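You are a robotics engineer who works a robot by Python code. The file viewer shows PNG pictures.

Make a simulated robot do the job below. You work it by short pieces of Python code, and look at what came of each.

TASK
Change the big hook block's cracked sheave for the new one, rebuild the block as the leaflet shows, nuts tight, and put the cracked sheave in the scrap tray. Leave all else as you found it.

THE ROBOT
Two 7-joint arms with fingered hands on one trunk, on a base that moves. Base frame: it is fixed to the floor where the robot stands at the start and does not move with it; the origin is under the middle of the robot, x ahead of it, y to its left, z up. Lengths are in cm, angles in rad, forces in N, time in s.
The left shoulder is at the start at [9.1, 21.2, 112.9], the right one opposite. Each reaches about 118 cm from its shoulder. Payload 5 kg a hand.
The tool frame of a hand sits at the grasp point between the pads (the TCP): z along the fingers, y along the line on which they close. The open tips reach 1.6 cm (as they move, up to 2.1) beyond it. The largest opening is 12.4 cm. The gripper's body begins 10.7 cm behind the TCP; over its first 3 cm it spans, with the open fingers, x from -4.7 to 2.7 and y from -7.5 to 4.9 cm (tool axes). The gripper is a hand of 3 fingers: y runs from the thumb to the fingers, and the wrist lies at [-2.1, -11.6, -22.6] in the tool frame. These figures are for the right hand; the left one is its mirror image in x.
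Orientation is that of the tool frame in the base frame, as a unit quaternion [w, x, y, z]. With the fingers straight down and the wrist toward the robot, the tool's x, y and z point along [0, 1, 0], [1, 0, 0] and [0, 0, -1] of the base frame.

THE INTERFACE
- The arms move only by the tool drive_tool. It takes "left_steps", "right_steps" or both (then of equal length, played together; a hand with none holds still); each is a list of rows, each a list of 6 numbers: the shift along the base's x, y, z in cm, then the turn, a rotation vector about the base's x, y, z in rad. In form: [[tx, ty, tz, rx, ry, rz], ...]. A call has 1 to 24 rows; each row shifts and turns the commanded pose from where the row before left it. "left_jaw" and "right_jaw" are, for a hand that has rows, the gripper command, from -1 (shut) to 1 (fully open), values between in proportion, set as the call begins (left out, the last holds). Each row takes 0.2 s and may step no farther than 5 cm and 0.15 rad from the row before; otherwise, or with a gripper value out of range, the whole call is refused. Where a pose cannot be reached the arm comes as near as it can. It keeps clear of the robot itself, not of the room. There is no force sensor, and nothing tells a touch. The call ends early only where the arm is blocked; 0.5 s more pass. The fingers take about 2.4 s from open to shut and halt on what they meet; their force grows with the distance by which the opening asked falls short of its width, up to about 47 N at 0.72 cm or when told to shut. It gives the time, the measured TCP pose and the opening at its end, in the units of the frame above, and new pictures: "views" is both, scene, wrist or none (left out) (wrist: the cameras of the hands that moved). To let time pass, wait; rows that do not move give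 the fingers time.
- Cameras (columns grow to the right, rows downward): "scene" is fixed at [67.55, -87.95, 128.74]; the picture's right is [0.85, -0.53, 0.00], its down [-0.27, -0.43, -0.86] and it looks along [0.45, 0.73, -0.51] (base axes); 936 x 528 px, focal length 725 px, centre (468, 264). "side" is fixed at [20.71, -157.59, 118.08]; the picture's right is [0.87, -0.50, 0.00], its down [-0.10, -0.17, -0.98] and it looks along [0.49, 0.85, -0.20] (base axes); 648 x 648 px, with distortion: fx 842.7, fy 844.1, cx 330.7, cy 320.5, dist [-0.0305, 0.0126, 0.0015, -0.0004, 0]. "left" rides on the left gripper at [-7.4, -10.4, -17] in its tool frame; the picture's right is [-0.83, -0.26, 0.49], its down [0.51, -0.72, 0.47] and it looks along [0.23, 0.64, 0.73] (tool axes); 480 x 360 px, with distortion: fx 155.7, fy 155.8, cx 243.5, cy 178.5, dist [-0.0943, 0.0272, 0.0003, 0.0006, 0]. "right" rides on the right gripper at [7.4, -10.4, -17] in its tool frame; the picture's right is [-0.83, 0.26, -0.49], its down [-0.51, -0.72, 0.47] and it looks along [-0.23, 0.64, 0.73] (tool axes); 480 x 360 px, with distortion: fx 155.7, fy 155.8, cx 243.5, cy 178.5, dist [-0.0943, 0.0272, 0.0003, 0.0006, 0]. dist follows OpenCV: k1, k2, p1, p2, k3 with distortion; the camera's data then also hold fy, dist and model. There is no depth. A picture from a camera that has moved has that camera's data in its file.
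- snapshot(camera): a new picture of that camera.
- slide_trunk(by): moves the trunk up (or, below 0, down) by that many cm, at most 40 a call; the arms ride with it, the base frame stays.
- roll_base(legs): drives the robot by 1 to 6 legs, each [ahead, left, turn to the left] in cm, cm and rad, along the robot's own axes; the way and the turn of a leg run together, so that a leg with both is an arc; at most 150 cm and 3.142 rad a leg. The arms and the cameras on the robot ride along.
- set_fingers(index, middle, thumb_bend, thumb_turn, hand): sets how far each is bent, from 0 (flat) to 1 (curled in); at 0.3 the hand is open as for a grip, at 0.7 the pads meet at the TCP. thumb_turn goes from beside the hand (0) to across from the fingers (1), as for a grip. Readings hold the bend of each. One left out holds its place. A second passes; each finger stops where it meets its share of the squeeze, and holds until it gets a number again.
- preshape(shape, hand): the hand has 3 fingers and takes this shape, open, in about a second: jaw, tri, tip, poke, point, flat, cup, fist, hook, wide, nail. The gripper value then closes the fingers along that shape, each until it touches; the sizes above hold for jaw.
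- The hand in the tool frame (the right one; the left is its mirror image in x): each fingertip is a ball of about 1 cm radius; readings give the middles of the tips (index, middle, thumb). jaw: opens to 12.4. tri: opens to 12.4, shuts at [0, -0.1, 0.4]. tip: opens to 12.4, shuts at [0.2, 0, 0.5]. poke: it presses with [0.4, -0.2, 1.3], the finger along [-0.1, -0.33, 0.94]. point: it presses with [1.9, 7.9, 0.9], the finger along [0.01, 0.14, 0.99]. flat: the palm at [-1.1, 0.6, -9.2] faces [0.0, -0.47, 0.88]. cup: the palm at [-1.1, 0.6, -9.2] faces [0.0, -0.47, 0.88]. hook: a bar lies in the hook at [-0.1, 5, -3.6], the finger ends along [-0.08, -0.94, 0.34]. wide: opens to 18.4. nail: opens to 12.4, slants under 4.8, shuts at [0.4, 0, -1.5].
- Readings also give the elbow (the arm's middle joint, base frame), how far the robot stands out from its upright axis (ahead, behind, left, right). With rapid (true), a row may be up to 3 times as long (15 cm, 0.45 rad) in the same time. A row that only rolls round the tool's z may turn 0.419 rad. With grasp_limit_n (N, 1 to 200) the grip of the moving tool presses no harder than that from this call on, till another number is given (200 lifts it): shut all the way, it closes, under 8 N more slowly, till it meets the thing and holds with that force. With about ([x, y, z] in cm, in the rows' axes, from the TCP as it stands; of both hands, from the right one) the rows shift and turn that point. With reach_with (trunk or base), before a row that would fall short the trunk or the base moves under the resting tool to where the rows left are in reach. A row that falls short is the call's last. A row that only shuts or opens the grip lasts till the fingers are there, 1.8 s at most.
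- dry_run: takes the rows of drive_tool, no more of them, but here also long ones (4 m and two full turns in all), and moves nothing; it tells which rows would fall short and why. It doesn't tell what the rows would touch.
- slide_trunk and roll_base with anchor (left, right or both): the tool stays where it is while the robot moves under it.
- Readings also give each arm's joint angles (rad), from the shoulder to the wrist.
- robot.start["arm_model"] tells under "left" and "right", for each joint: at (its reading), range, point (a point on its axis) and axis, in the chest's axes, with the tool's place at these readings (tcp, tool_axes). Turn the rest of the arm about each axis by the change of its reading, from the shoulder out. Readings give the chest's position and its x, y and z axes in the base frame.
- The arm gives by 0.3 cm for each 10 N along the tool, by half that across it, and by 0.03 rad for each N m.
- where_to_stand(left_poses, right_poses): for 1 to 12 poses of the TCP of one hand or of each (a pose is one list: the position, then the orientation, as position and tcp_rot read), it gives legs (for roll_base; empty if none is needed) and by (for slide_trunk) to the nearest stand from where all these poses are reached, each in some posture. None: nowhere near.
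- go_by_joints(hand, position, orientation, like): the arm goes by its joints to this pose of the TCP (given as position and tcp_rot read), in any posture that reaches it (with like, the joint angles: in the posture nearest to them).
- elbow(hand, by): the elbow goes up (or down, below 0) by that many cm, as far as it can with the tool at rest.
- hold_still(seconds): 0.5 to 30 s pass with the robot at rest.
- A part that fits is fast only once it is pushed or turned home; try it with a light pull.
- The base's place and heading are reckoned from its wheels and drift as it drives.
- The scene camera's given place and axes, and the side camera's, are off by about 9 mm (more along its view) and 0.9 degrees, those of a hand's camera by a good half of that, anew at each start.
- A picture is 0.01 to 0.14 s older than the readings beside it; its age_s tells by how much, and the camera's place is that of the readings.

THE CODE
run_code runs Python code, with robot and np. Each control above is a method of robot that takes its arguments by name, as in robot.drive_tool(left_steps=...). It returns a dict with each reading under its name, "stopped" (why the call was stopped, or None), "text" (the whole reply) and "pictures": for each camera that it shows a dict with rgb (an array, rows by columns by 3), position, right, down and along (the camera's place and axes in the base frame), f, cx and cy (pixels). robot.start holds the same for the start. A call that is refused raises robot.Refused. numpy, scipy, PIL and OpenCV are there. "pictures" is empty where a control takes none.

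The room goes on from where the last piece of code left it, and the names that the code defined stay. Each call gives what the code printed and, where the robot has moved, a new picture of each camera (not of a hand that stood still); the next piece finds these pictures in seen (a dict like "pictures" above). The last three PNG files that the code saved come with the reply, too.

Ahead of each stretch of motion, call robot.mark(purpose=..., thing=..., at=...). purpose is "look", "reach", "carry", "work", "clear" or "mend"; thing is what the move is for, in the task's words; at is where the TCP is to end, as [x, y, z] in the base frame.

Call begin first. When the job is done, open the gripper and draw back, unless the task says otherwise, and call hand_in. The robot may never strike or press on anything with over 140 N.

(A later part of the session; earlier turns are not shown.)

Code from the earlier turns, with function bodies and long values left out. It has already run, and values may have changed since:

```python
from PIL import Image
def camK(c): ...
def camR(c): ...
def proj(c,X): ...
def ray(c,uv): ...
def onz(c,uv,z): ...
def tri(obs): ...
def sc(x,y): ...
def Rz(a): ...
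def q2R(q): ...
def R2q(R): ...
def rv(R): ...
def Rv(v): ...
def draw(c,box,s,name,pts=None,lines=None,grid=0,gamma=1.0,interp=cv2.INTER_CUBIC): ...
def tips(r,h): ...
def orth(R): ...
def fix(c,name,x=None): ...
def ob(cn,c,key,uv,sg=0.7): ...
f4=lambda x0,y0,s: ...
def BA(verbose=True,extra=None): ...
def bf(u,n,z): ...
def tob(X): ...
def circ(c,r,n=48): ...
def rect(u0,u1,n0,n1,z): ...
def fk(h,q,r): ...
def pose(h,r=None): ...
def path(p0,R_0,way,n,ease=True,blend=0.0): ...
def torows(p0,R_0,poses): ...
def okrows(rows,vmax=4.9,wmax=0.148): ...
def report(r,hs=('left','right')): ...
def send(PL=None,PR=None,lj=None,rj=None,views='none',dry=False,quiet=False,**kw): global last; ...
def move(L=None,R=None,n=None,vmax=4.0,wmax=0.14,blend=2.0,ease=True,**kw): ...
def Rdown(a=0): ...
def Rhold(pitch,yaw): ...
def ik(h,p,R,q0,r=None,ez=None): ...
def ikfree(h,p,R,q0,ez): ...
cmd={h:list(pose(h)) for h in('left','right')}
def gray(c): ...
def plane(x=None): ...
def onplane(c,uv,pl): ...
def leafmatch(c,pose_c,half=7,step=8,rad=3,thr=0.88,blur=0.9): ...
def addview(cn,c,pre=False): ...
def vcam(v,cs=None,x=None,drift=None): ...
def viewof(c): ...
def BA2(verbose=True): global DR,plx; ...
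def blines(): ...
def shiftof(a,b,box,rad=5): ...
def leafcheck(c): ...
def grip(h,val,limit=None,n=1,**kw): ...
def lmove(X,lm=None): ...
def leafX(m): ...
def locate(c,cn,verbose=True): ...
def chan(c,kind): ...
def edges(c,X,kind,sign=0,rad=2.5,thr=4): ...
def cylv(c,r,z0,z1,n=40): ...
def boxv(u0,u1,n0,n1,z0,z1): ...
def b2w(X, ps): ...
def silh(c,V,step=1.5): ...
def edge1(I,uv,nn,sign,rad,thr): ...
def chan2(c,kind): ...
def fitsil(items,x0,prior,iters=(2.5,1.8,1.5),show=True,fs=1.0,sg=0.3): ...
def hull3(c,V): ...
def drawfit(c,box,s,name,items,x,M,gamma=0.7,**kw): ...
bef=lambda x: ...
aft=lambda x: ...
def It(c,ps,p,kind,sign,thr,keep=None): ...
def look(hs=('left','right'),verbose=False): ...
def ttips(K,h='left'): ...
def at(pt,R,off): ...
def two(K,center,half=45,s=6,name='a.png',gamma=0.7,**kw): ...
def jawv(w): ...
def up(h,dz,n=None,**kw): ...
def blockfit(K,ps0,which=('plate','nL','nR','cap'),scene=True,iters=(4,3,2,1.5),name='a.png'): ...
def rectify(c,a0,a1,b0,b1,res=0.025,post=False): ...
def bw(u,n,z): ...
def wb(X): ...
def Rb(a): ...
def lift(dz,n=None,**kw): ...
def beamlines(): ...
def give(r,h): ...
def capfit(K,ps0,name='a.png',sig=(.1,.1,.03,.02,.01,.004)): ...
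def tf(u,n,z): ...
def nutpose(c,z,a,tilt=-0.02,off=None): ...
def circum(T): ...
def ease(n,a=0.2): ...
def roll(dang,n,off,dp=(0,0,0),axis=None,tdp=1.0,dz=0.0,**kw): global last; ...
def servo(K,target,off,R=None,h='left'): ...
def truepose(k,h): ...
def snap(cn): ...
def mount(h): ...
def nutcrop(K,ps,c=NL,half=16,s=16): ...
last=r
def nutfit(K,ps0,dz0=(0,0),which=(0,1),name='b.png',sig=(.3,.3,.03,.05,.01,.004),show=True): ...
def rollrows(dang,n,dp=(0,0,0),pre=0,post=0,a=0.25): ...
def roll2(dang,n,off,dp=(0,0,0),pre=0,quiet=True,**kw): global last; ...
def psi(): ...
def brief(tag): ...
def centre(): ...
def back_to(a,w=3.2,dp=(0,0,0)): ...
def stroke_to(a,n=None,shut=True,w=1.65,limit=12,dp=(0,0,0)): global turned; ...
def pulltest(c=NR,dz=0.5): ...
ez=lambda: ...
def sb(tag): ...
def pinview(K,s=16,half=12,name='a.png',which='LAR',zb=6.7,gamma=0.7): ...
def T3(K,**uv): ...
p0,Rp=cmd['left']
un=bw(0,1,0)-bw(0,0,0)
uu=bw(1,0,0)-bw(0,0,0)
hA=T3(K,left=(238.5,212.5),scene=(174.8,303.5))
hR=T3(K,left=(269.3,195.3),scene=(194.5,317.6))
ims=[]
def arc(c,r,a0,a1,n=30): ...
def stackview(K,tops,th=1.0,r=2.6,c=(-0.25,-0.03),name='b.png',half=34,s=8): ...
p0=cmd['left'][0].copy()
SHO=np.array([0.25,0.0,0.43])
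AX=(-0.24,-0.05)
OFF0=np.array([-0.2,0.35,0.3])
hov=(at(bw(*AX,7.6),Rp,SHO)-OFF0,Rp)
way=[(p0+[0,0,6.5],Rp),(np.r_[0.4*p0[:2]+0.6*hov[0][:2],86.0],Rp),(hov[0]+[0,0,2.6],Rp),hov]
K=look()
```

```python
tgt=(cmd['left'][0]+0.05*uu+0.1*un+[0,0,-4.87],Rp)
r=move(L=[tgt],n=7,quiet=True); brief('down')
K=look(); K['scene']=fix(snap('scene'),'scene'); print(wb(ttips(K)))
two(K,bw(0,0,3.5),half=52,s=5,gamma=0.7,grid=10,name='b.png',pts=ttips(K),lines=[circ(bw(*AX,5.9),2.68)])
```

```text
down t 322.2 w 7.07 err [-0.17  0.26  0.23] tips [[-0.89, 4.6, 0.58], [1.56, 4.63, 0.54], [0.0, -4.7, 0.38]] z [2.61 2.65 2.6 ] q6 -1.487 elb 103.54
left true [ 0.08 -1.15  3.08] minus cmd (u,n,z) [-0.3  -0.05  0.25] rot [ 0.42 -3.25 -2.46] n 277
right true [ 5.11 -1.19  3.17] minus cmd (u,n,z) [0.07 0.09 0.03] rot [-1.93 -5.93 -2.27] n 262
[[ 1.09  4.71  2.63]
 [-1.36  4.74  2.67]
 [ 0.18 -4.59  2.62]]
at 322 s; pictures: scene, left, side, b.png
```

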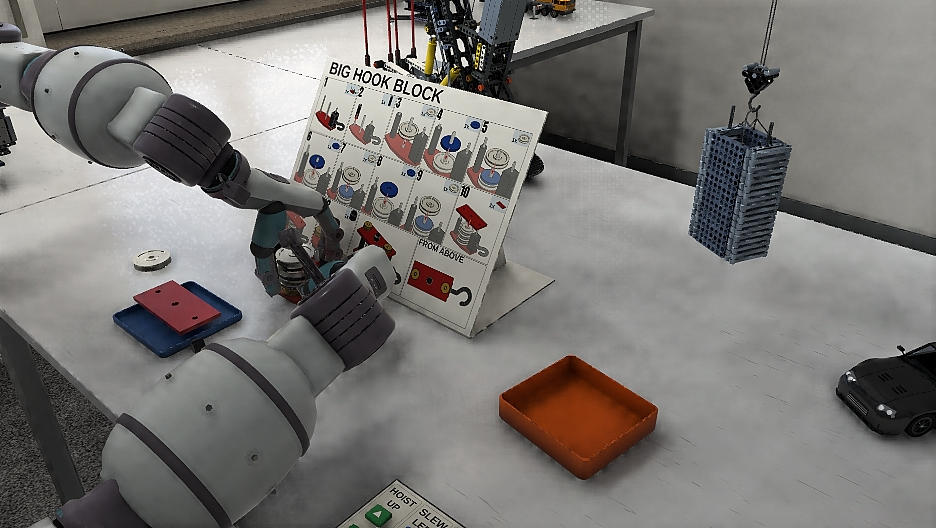

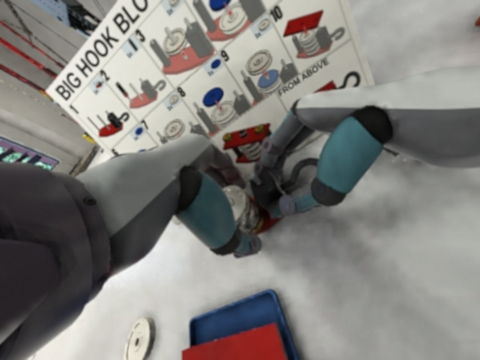

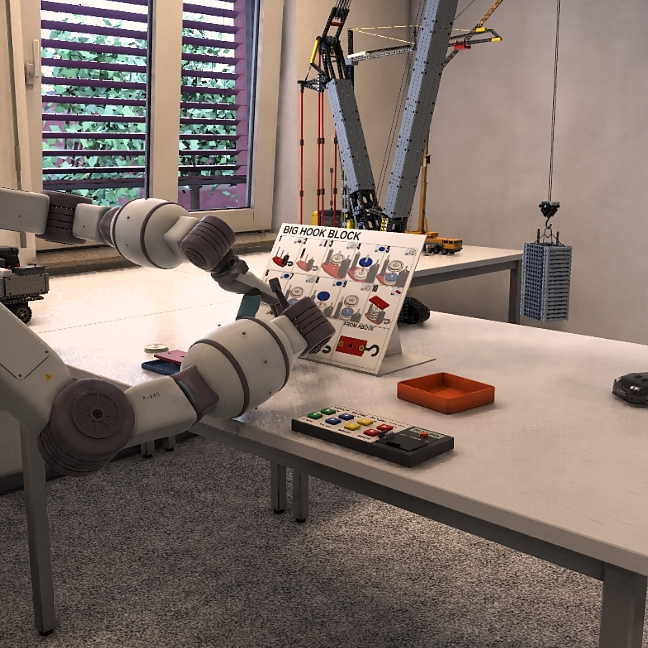

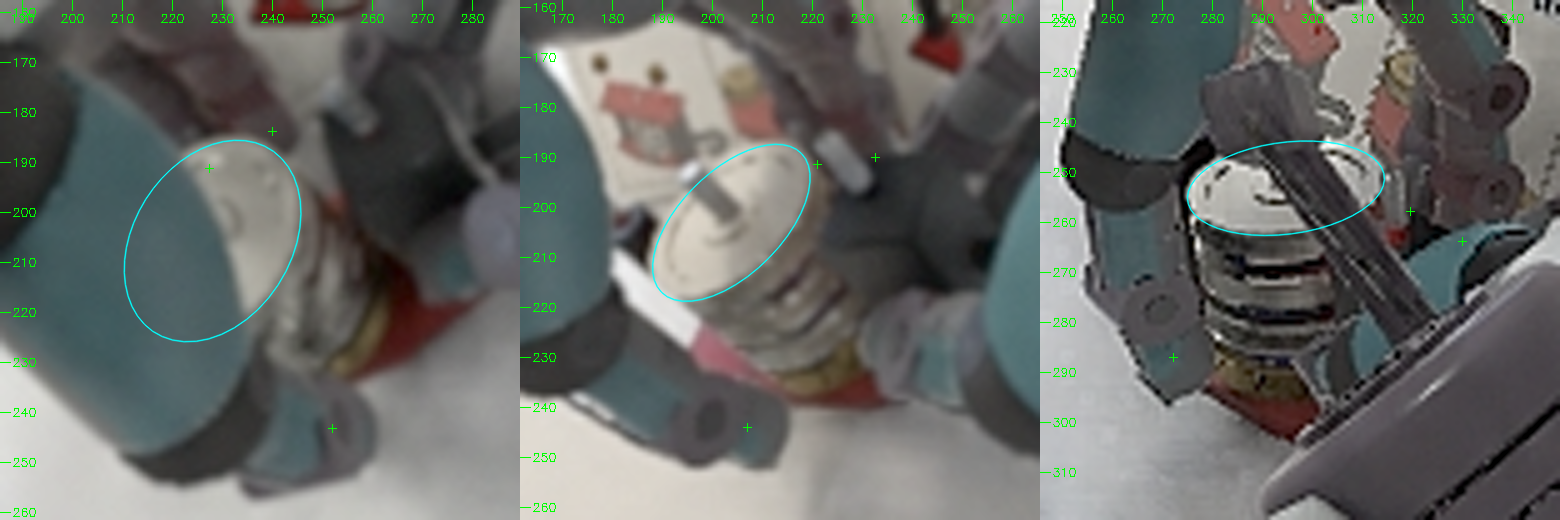

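```python
r=grip('left',jawv(4.6),limit=10,n=3,quiet=True); brief('grip')
K=look(); K['scene']=fix(snap('scene'),'scene'); print(wb(ttips(K)))
Kstk_on=K; stk_on=[x.copy() for x in cmd['left']]; stk_tips=np.array(last['left_fingertips'])
a=two(K,bw(0,0,3.5),half=40,s=6,gamma=0.7,grid=10,name=None,pts=ttips(K))
if 4.6<last['left_grip_width']<5.4:
    robot.mark(purpose='carry',thing='sheaves above the cracked one',at=[77.7,0.9,78.1])
    p0=cmd['left'][0].copy()
    r=send(PL=[(p0+[0,0,z],Rp) for z in (0.2,0.5,0.9,1.2)],quiet=True); brief('lift')
    K=look(); K['scene']=fix(snap('scene'),'scene'); print(wb(ttips(K)))
    b=two(K,bw(0,0,3.5),half=40,s=6,gamma=0.7,grid=10,name=None,pts=ttips(K)); a=np.vstack([a,b])
Image.fromarray(a).save('b.png')
```

```text
grip t 324.1 w 4.53 err [-0.17  0.21  0.26] tips [[-0.86, 3.24, 0.53], [1.61, 3.45, 0.5], [-0.02, -3.4, 0.43]] z [2.66 2.69 2.61] q6 -1.487 elb 103.59
left true [ 0.11 -1.16  3.11] minus cmd (u,n,z) [-0.26 -0.06  0.28] rot [-0.03 -3.74 -2.54] n 278
right true [ 5.09 -1.18  3.17] minus cmd (u,n,z) [0.05 0.1  0.03] rot [-1.69 -5.81 -4.41] n 262
[[ 1.1   3.33  2.69]
 [-1.37  3.55  2.72]
 [ 0.24 -3.3   2.63]]
at 324 s; pictures: scene, left, side, b.png
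```

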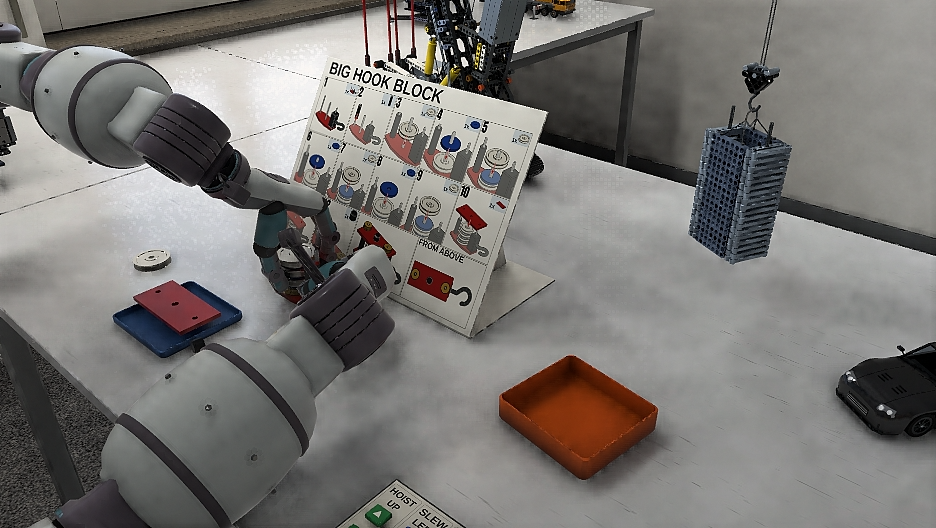

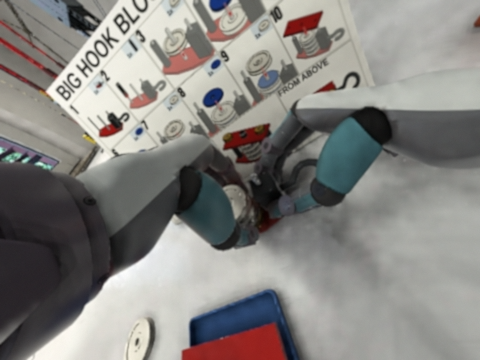

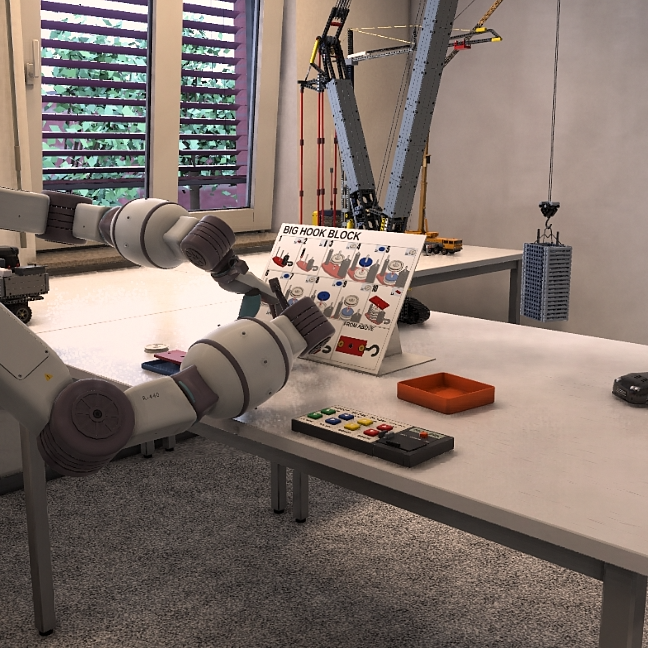

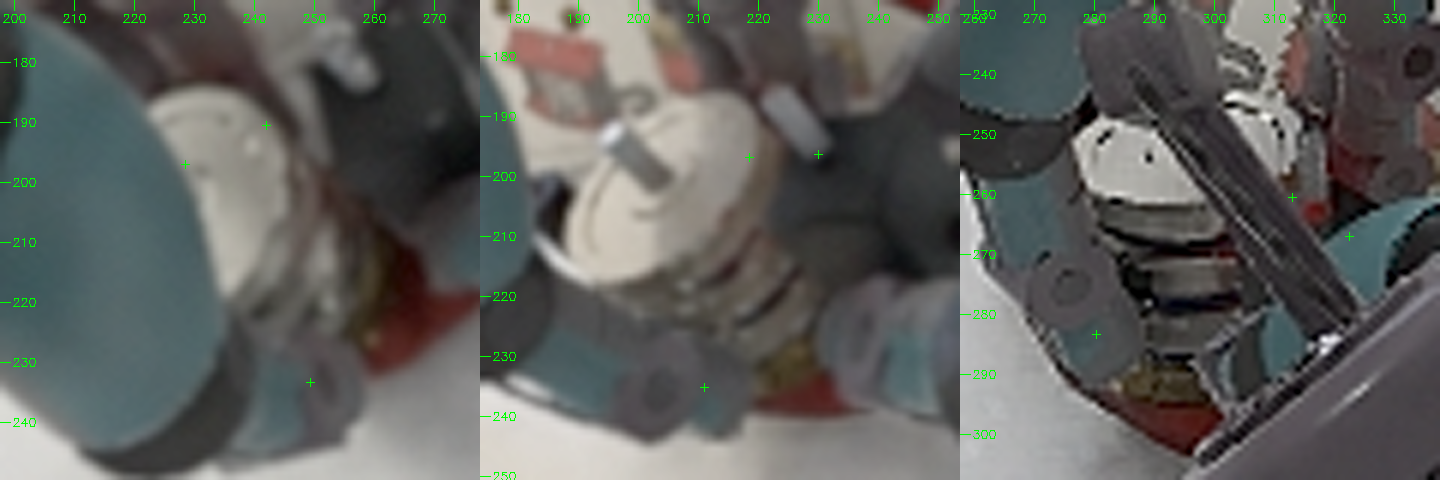

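```python
r=grip('left',jawv(4.25),limit=10,n=2,quiet=True); brief('grip')
K=look(); K['scene']=fix(snap('scene'),'scene'); print(wb(ttips(K)),circum(wb(ttips(K))))
Kstk_on=K; stk_on=[x.copy() for x in cmd['left']]; stk_tips=np.array(last['left_fingertips'])
a=two(K,bw(0,0,3.5),half=40,s=6,gamma=0.7,grid=10,name=None,pts=ttips(K))
if 4.3<last['left_grip_width']<5.4:
    robot.mark(purpose='carry',thing='sheaves above the cracked one',at=[77.7,0.9,78.1])
    p0=cmd['left'][0].copy()
    r=send(PL=[(p0+[0,0,z],Rp) for z in (0.2,0.5,0.9,1.2)],quiet=True); brief('lift')
    K=look(); K['scene']=fix(snap('scene'),'scene'); print(wb(ttips(K)))
    b=two(K,bw(0,0,3.5),half=40,s=6,gamma=0.7,grid=10,name=None,pts=ttips(K)); a=np.vstack([a,b])
Image.fromarray(a).save('b.png')
```

```text
grip t 324.8 w 4.59 err [-0.19  0.22  0.23] tips [[-0.91, 3.1, 0.47], [1.63, 3.32, 0.45], [-0.1, -3.26, 0.28]] z [2.69 2.71 2.74] q6 -1.487 elb 103.28
left true [ 0.1  -1.18  3.08] minus cmd (u,n,z) [-0.27 -0.08  0.25] rot [ 0.14 -3.73 -2.42] n 281
right true [ 5.1  -1.17  3.17] minus cmd (u,n,z) [0.05 0.11 0.03] rot [-1.7  -5.76 -4.61] n 259
[[ 1.13  3.18  2.71]
 [-1.41  3.4   2.74]
 [ 0.31 -3.18  2.75]] (array([-0.42,  0.14,  2.73]), np.float64(3.4056487534953854))
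lift t 326.0 w 4.54 err [-0.17  0.36  0.14] tips [[-0.91, 3.1, 0.47], [1.63, 3.32, 0.45], [-0.02, -3.29, 0.47]] z [3.8  3.82 3.65] q6 -1.501 elb 103.83
left true [ 0.06 -1.17  4.3 ] minus cmd (u,n,z) [-0.32 -0.07  0.27] rot [-0.57 -3.38 -2.89] n 278
right true [ 5.07 -1.15  3.18] minus cmd (u,n,z) [0.02 0.13 0.04] rot [-1.3  -4.96 -4.83] n 255
[[ 1.08  3.18  3.93]
 [-1.46  3.41  3.96]
 [ 0.18 -3.2   3.79]]
at 326 s; pictures: scene, left, side, b.png
```

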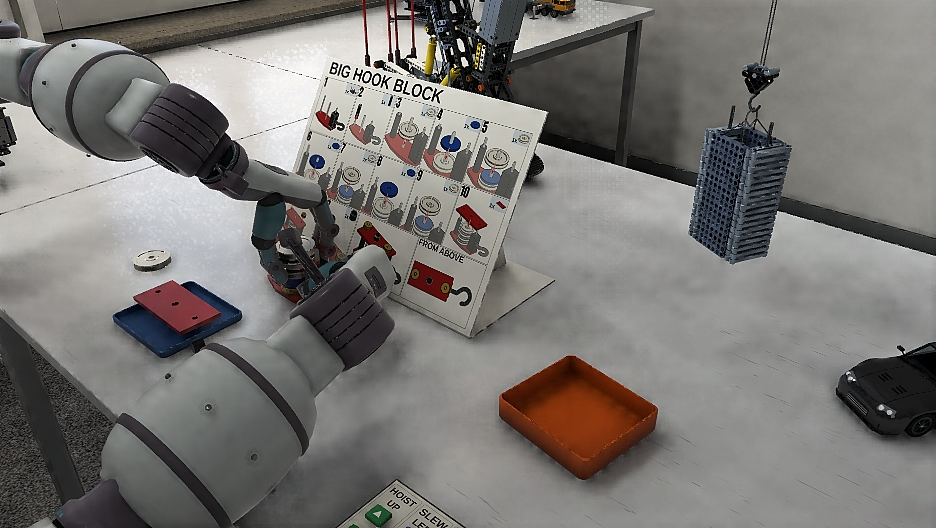

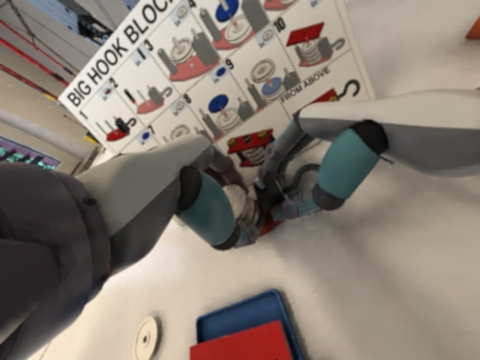

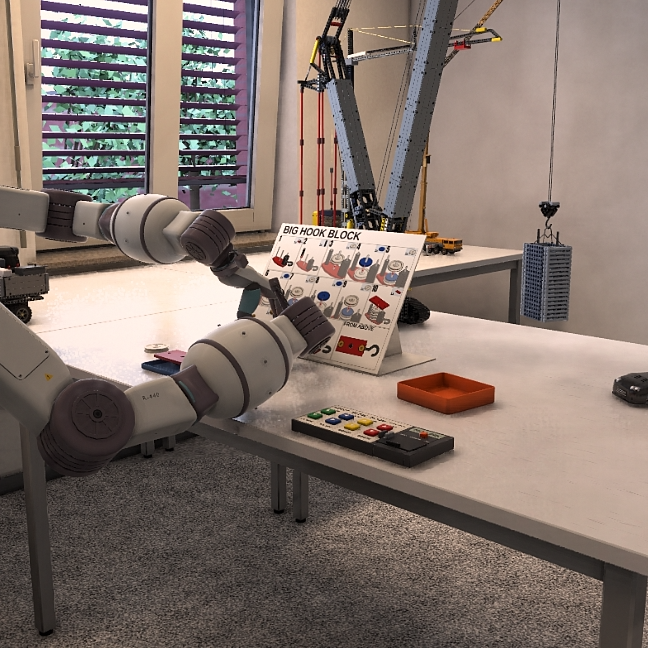

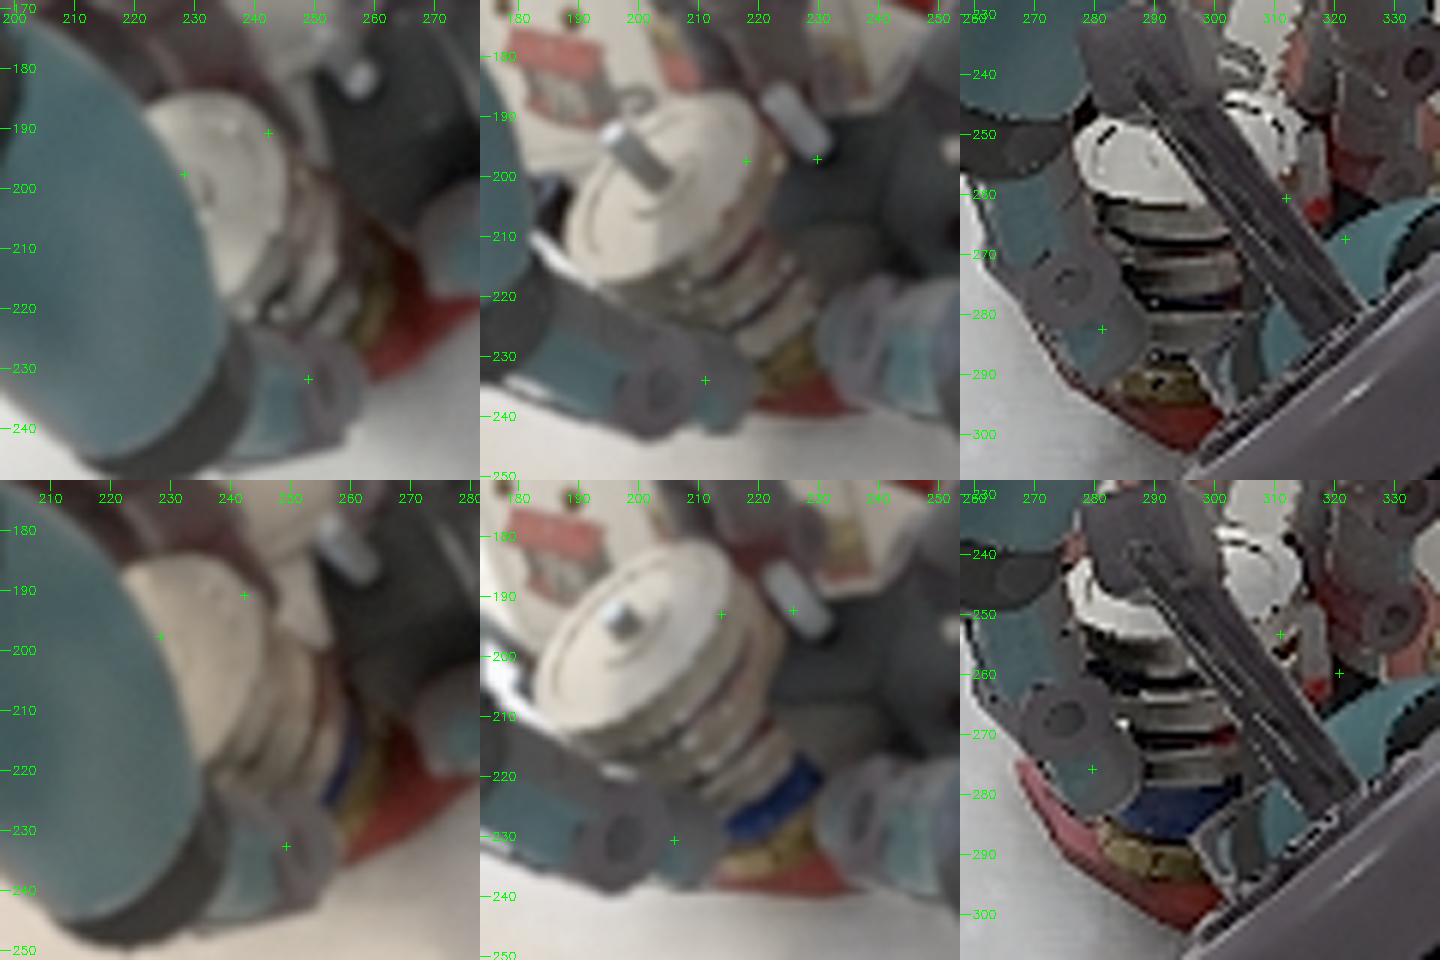

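```python
r=up('left',5.5,n=13,quiet=True); brief('lift')
K=look(); K['scene']=fix(snap('scene'),'scene'); print(wb(ttips(K)))
Kstk_off=K; stk_off=[x.copy() for x in cmd['left']]
two(K,bw(0,0,7.5),half=52,s=5,gamma=0.7,grid=10,name='b.png')
```

```text
lift t 328.9 w 4.54 err [-0.22  0.35  0.12] tips [[-0.91, 3.1, 0.47], [1.64, 3.4, 0.39], [0.01, -3.29, 0.29]] z [9.28 9.36 9.31] q6 -1.553 elb 106.35
left true [-0.02 -1.14  9.73] minus cmd (u,n,z) [-0.4  -0.04  0.2 ] rot [-0.63 -2.89 -2.24] n 258
right true [ 5.1  -1.19  3.19] minus cmd (u,n,z) [0.05 0.09 0.05] rot [-2.15 -4.42 -2.3 ] n 245
[[ 0.96  3.19  9.36]
 [-1.59  3.49  9.44]
 [ 0.03 -3.2   9.39]]
at 329 s; pictures: scene, left, side, b.png
```

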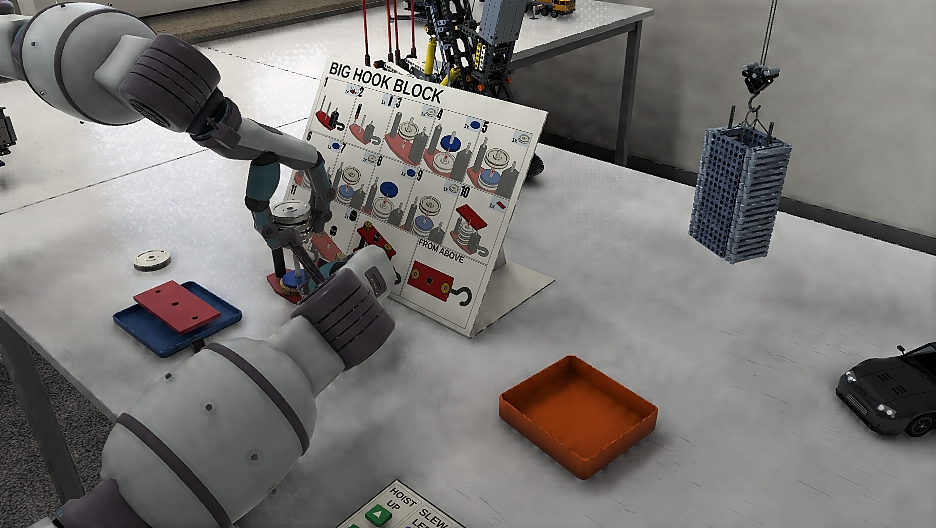

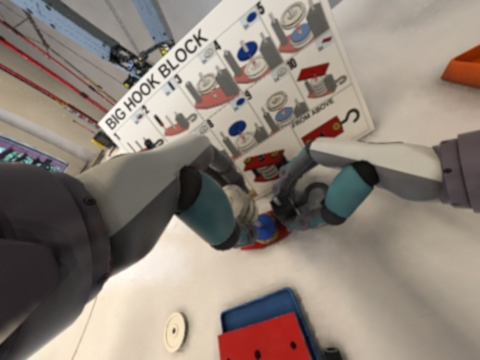

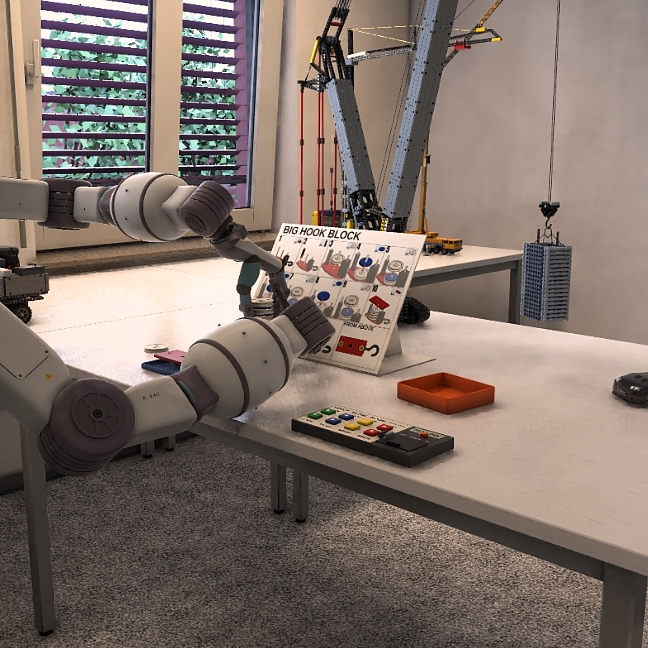

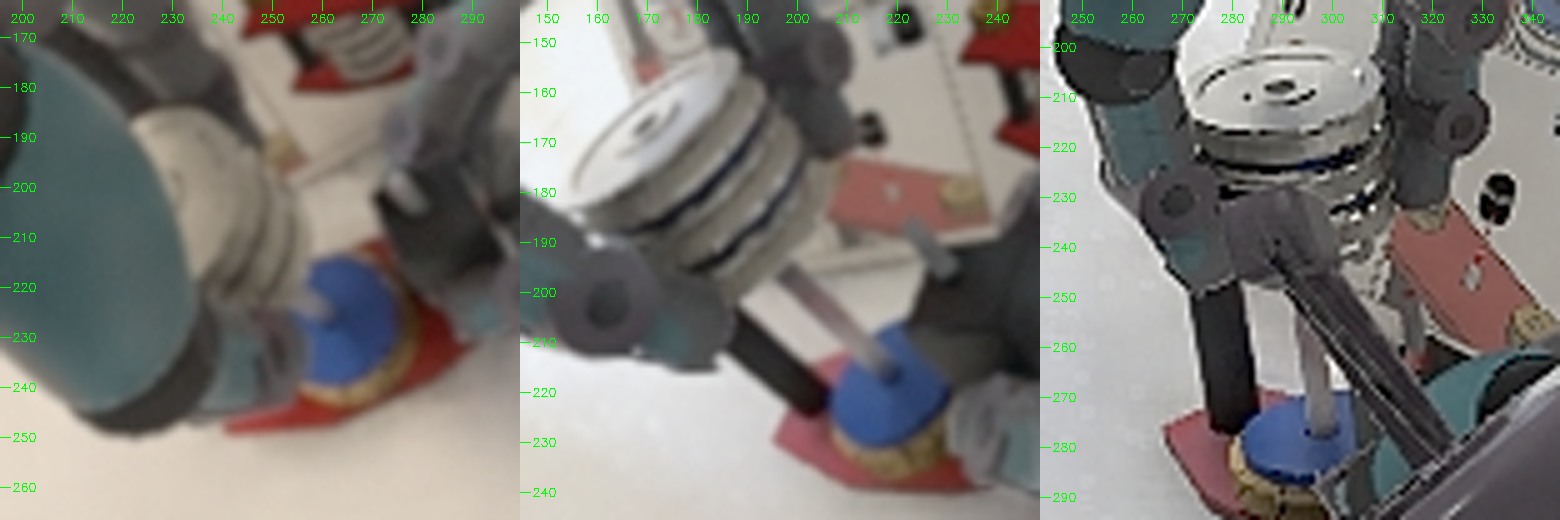

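```python
two({h:K[h] for h in('left','scene')},np.array([78.0,0,77.3]),half=45,s=8,gamma=0.8,grid=10,name='a.png',pts=np.array([hA,hR]))
two(K,bw(-0.24,0,1.8),half=24,s=11,gamma=0.8,grid=5,name='b.png',lines=[circ(bw(*AX,2.0),2.2),circ(bw(*AX,1.55),2.68)])
```

```text
at 329 s; pictures: a.png, b.png
```

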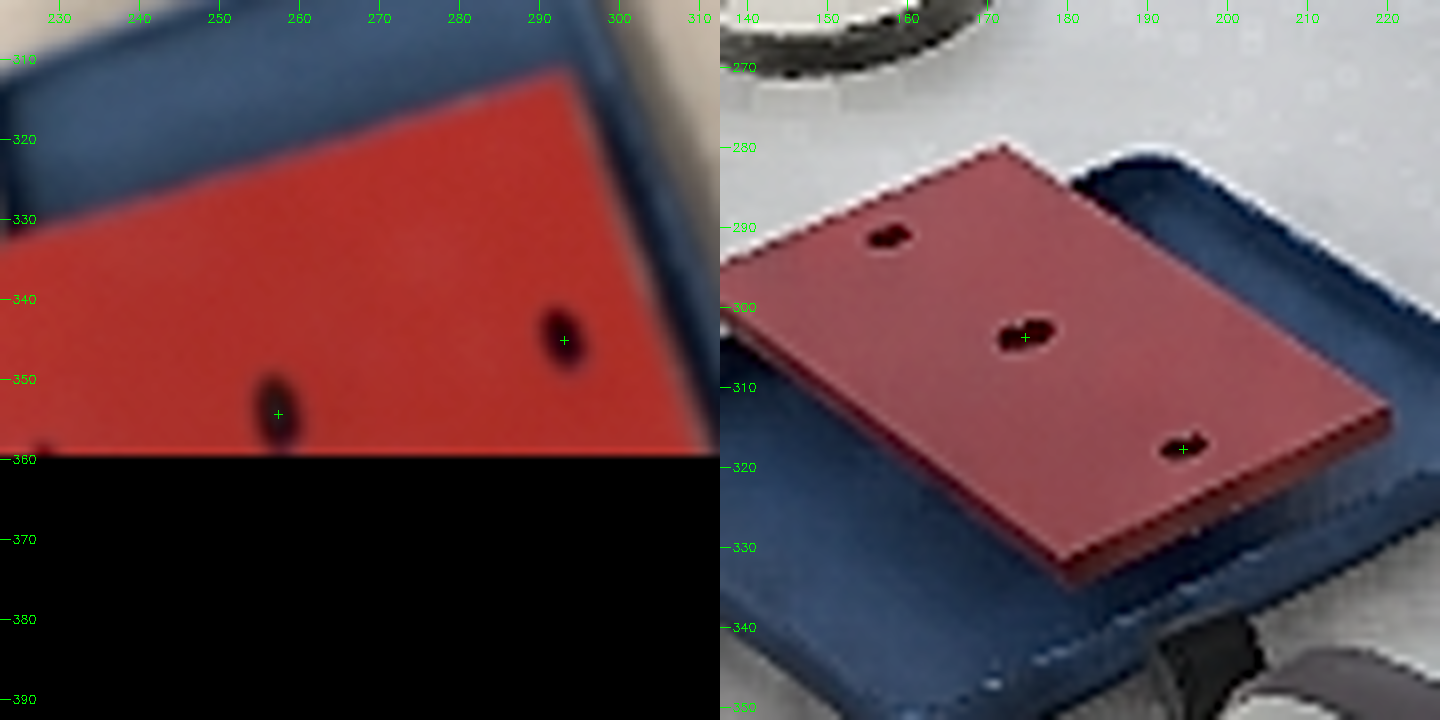

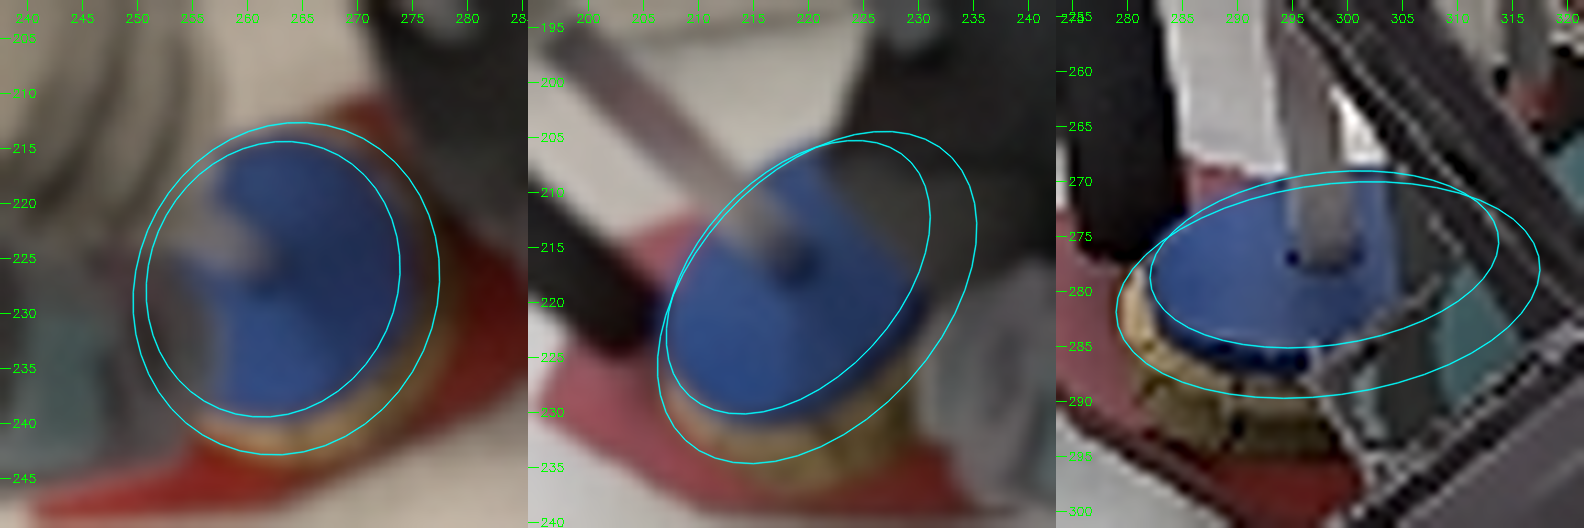

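```python
c_on=bw(-0.3,0.03,2.0)
stk_c=hA+0.2*uu+0.12*un
tgt=(stk_on[0]+(stk_c-c_on)+[0,0,0.1],Rp); print(tgt[0])
robot.mark(purpose='carry',thing='sheaves above the cracked one',at=[float(v) for v in tgt[0]])
p0=cmd['left'][0].copy()
way=[(p0+[-4,0.3,0.3],Rp),(np.r_[tgt[0][:2]+[2.0,-0.2],84.0],Rp),(np.r_[tgt[0][:2],80.5],Rp),tgt]
r=move(L=way,n=20,blend=2.0); 
K=look(); K['scene']=fix(snap('scene'),'scene'); print(ttips(K))
two({h:K[h] for h in('left','scene')},stk_c+[0,0,1.5],half=55,s=7,gamma=0.7,grid=10,name='b.png',lines=[circ(stk_c+[0,0,3.9],2.68),circ(stk_c,2.68)])
```

```text
[77.88  0.61 78.33]
t 333.2 stopped None
left pos [77.62  1.01 78.63] blk [ -6.47 -16.34   3.48] err [-0.26  0.4   0.3 ] rot err(mrad) [-0.65 -2.16 -2.95] w 4.54 
   tips [[-0.82, 3.07, 0.51], [1.58, 3.41, 0.31], [0.07, -3.17, 0.39]] bend [0.56, 0.55, 0.56, 1.0] elb [60.35, 43.43, 102.27] q [1.922, 0.557, -1.578, 2.086, 0.677, -1.712, 1.768]
left true [ -6.39 -16.3    3.52] minus cmd (u,n,z) [-0.38 -0.09  0.35] rot [-0.19 -3.22 -2.95] n 158
right true [ 5.13 -1.21  3.2 ] minus cmd (u,n,z) [0.09 0.07 0.06] rot [-2.42 -3.73 -2.19] n 282
[[80.86  1.01 78.22]
 [80.52  3.41 78.44]
 [74.62  0.14 78.22]]
at 333 s; pictures: scene, left, side, b.png
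```

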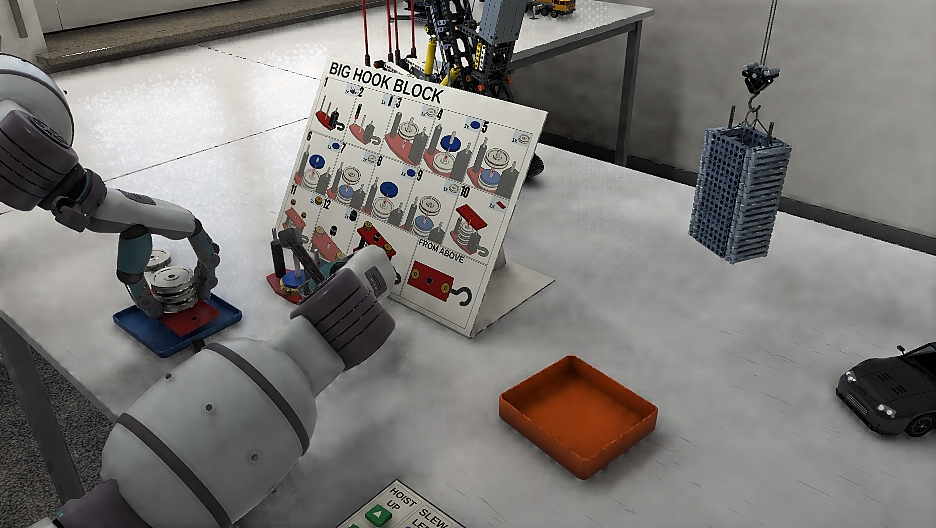

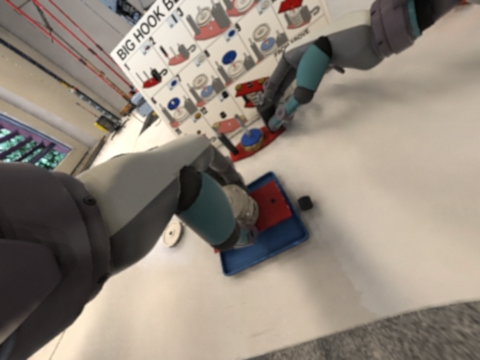

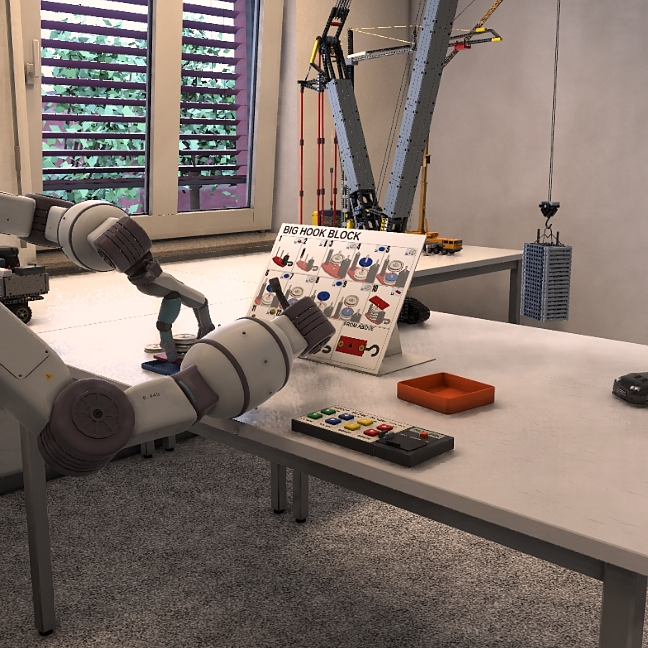

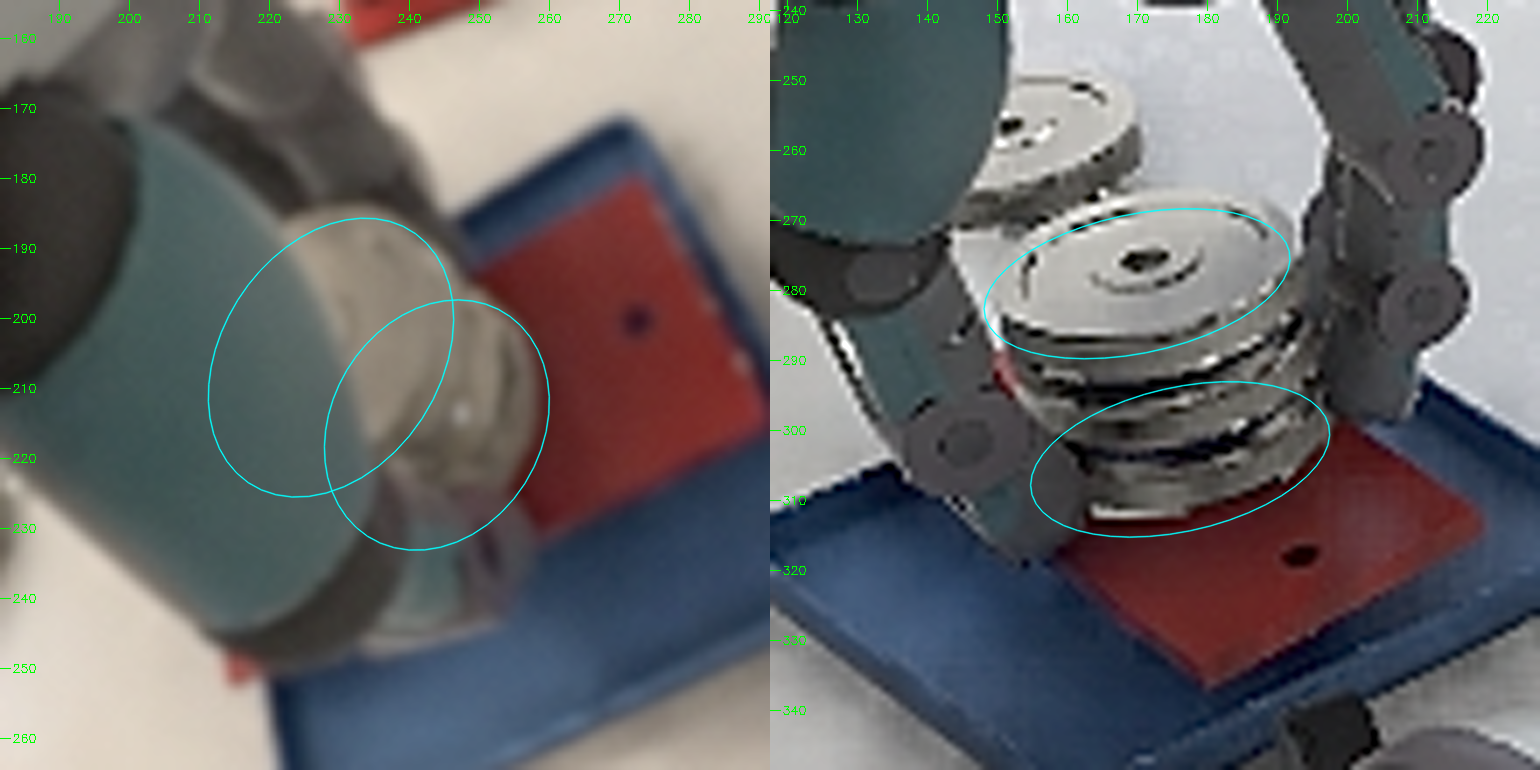

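```python
cc,rr=circum(ttips(K)); print(cc,rr)
h2=T3(K,left=(272.6,200.2),scene=(193.3,317.8)); print('was',hR)
for z in (81.3,81.5,81.7): print(z,onz(K['scene'],np.array([171.0,275.4]),z))
# same for the pose just off the axle
c0,_=circum(wb(Kstk_off['left']['tp'][0]+stk_tips@Kstk_off['left']['tp'][1].T)); print(c0)
X4=T3(Kstk_off,right=(169.6,167.2),scene=(289.4,207.8),left=(229.5,199.5))
p,R=Kstk_off['left']['tp']; S4o=R.T@(X4-p); print('top hole in tool',S4o)
p,R=K['left']['tp']; print('now',p+R@S4o,proj(K['scene'],p+R@S4o))
two({'scene':K['scene']},stk_c+[0,0,0.5],half=50,s=10,gamma=0.6,grid=10,name='b.png',pts=np.array([hR]))
```

```text
[77.57  1.77 78.29] 3.3740501315174822
[78.59 -3.35 77.43] blk [ -1.56 -15.52   2.24] [[-0.1, -0.2], [-0.1, 0.1]]
was [78.75 -3.3  77.38]
81.3 [77.82  2.1  81.3 ]
81.5 [77.77  1.73 81.5 ]
81.7 [77.73  1.36 81.7 ]
[-0.59  0.16  9.38]
[93.91 -0.84 88.07] blk [ 0.24 -0.15 12.95] [[-0.3, -2.0], [0.9, 0.6], [0.0, 2.0]]
top hole in tool [-0.21 -0.16 -3.2 ]
now [77.53  0.67 81.87] [[170.29 277.1 ]]
at 333 s; pictures: b.png
```

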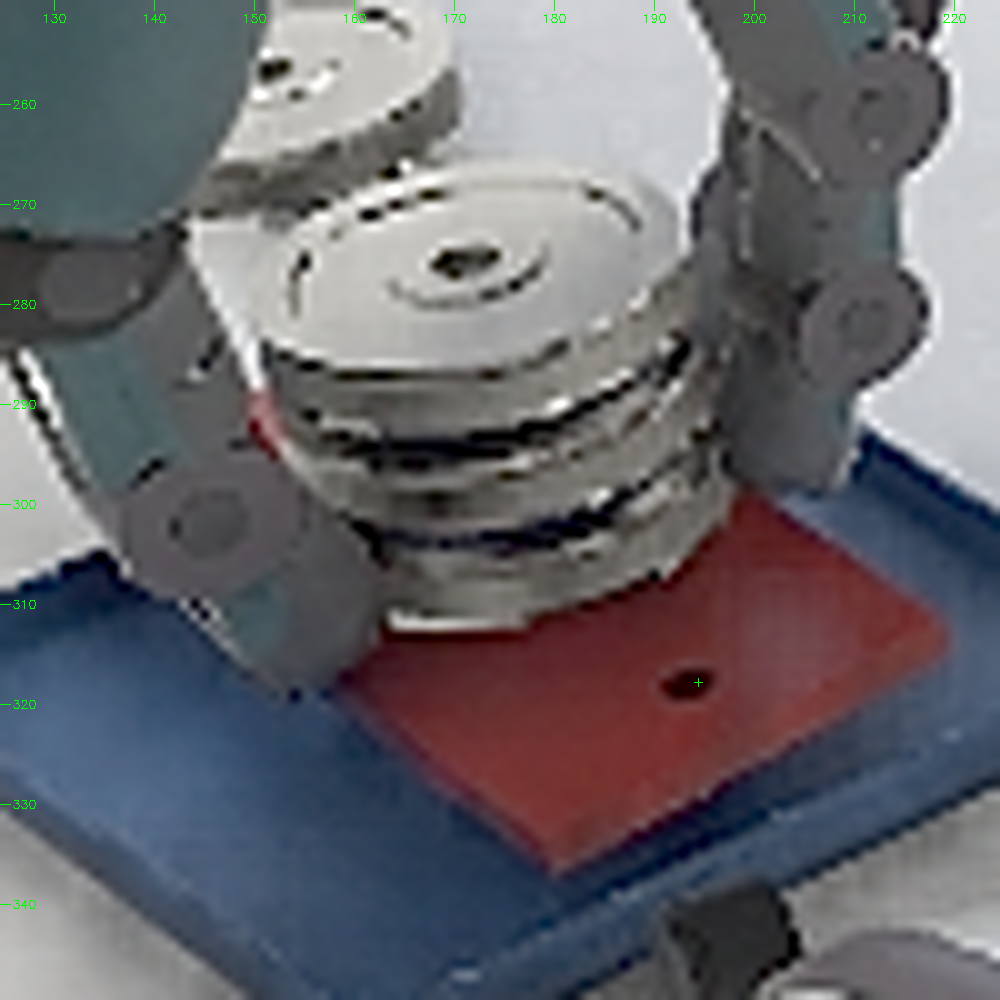

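```python
p0=cmd['left'][0].copy()
r=send(PL=[(p0-0.15*un+0.08*uu,Rp),(p0-0.3*un+0.15*uu+[0,0,-0.05],Rp),(p0-0.3*un+0.15*uu+[0,0,-0.15],Rp)],quiet=True); brief('low')
K=look(); K['scene']=fix(snap('scene'),'scene'); print(ttips(K),circum(ttips(K)))
two({'scene':K['scene']},stk_c+[0,0,0.5],half=50,s=10,gamma=0.6,grid=10,name='b.png',pts=np.array([hR]))
```

```text
low t 333.9 w 4.56 err [-0.22  0.35  0.49] tips [[-0.82, 3.22, 0.53], [1.58, 3.41, 0.31], [-0.05, -3.17, 0.29]] z [2.98 3.21 3.08] q6 -1.719 elb 102.44
left true [ -6.22 -16.61   3.49] minus cmd (u,n,z) [-0.35 -0.1   0.47] rot [ 0.19 -3.44 -3.35] n 160
right true [ 5.12 -1.21  3.2 ] minus cmd (u,n,z) [0.08 0.07 0.06] rot [-2.33 -3.61 -2.14] n 281
[[80.76  0.79 78.17]
 [80.28  3.15 78.41]
 [74.41 -0.24 78.29]] (array([77.41,  1.33, 78.29]), np.float64(3.391999096810555))
at 334 s; pictures: scene, side, b.png
```

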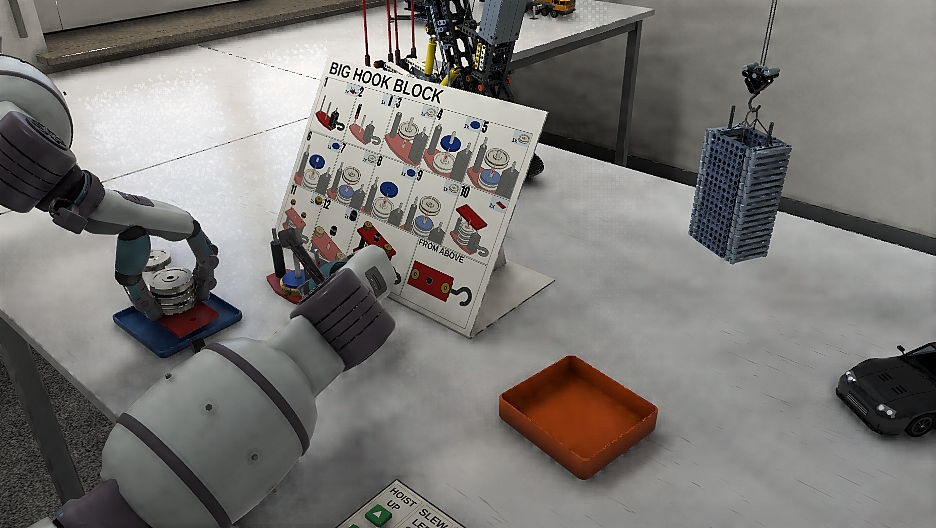

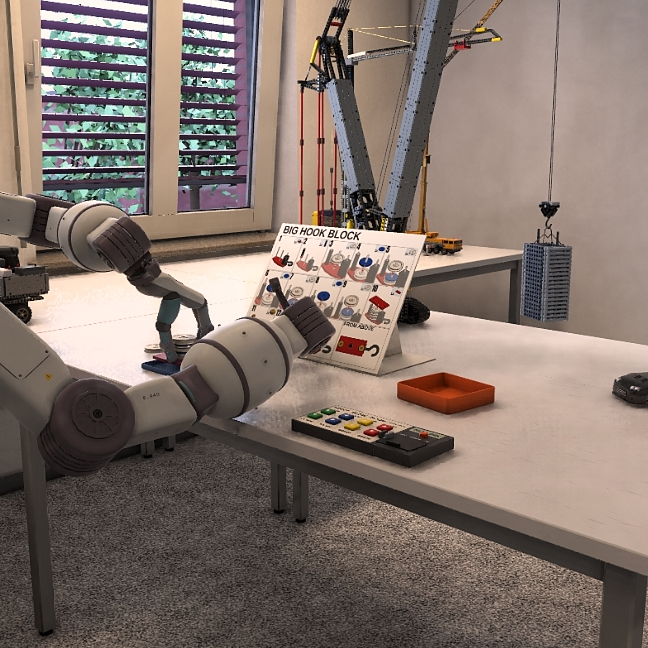

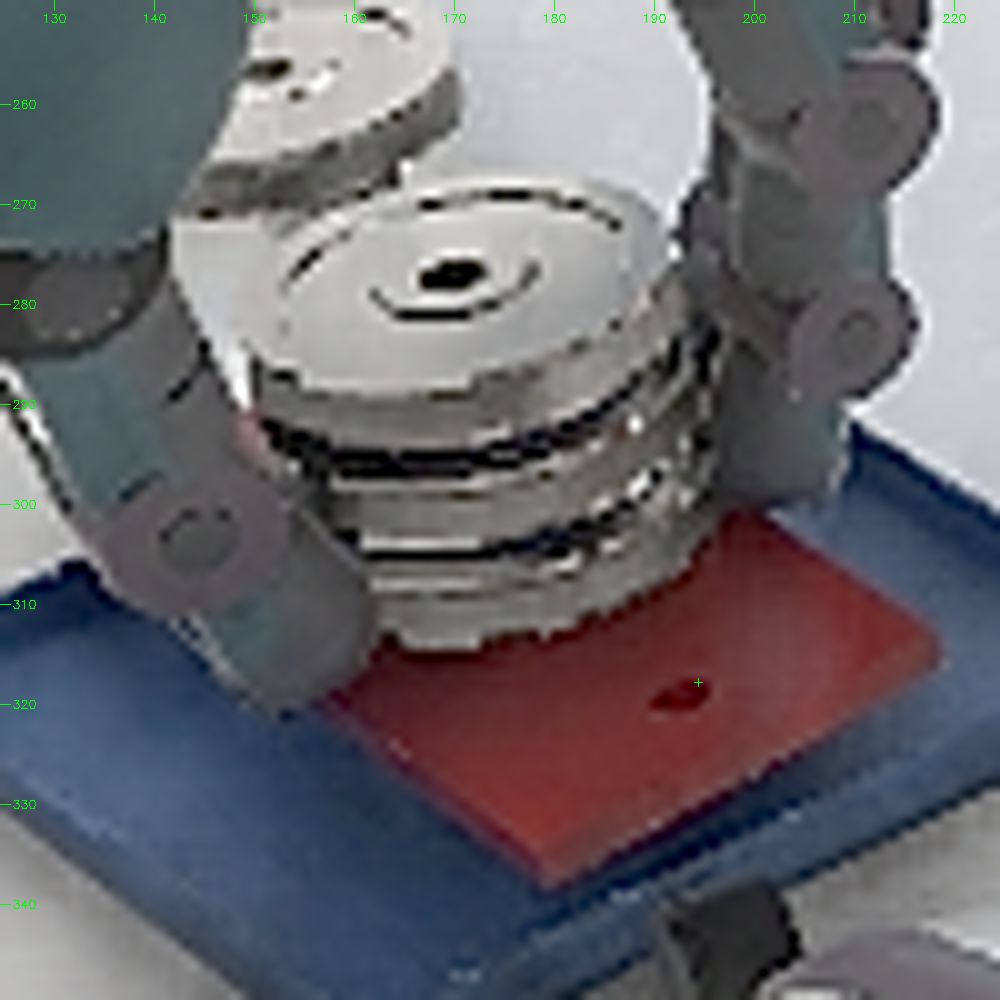

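```python
a=two({'left':K['left'],'scene':K['scene']},hR+[0,0.5,0],half=30,s=12,gamma=0.6,grid=5,name=None)
b=two({'left':Kstk_off['left'],'scene':Kstk_off['scene']},hR+[0,0.5,0],half=30,s=12,gamma=0.6,grid=5,name=None)
Image.fromarray(np.vstack([a,b])).save('a.png')
s0=robot.start['pictures']['side']; c=fix(s0,'side')
u,v=proj(c,np.array([95.18,-0.19,82.5]))[0]; print(u,v)
i1=draw(c,(u-35,v-20,u+35,v+20),12,None,gamma=0.6)
sd=fix(snap('side'),'side'); u,v=proj(sd,stk_c)[0]
i2=draw(sd,(u-35,v-20,u+35,v+20),12,None,gamma=0.5)
Image.fromarray(np.hstack([i1,i2])).save('b.png')
```

```text
265.801172333119 324.23965647094246
at 334 s; pictures: a.png, b.png
```

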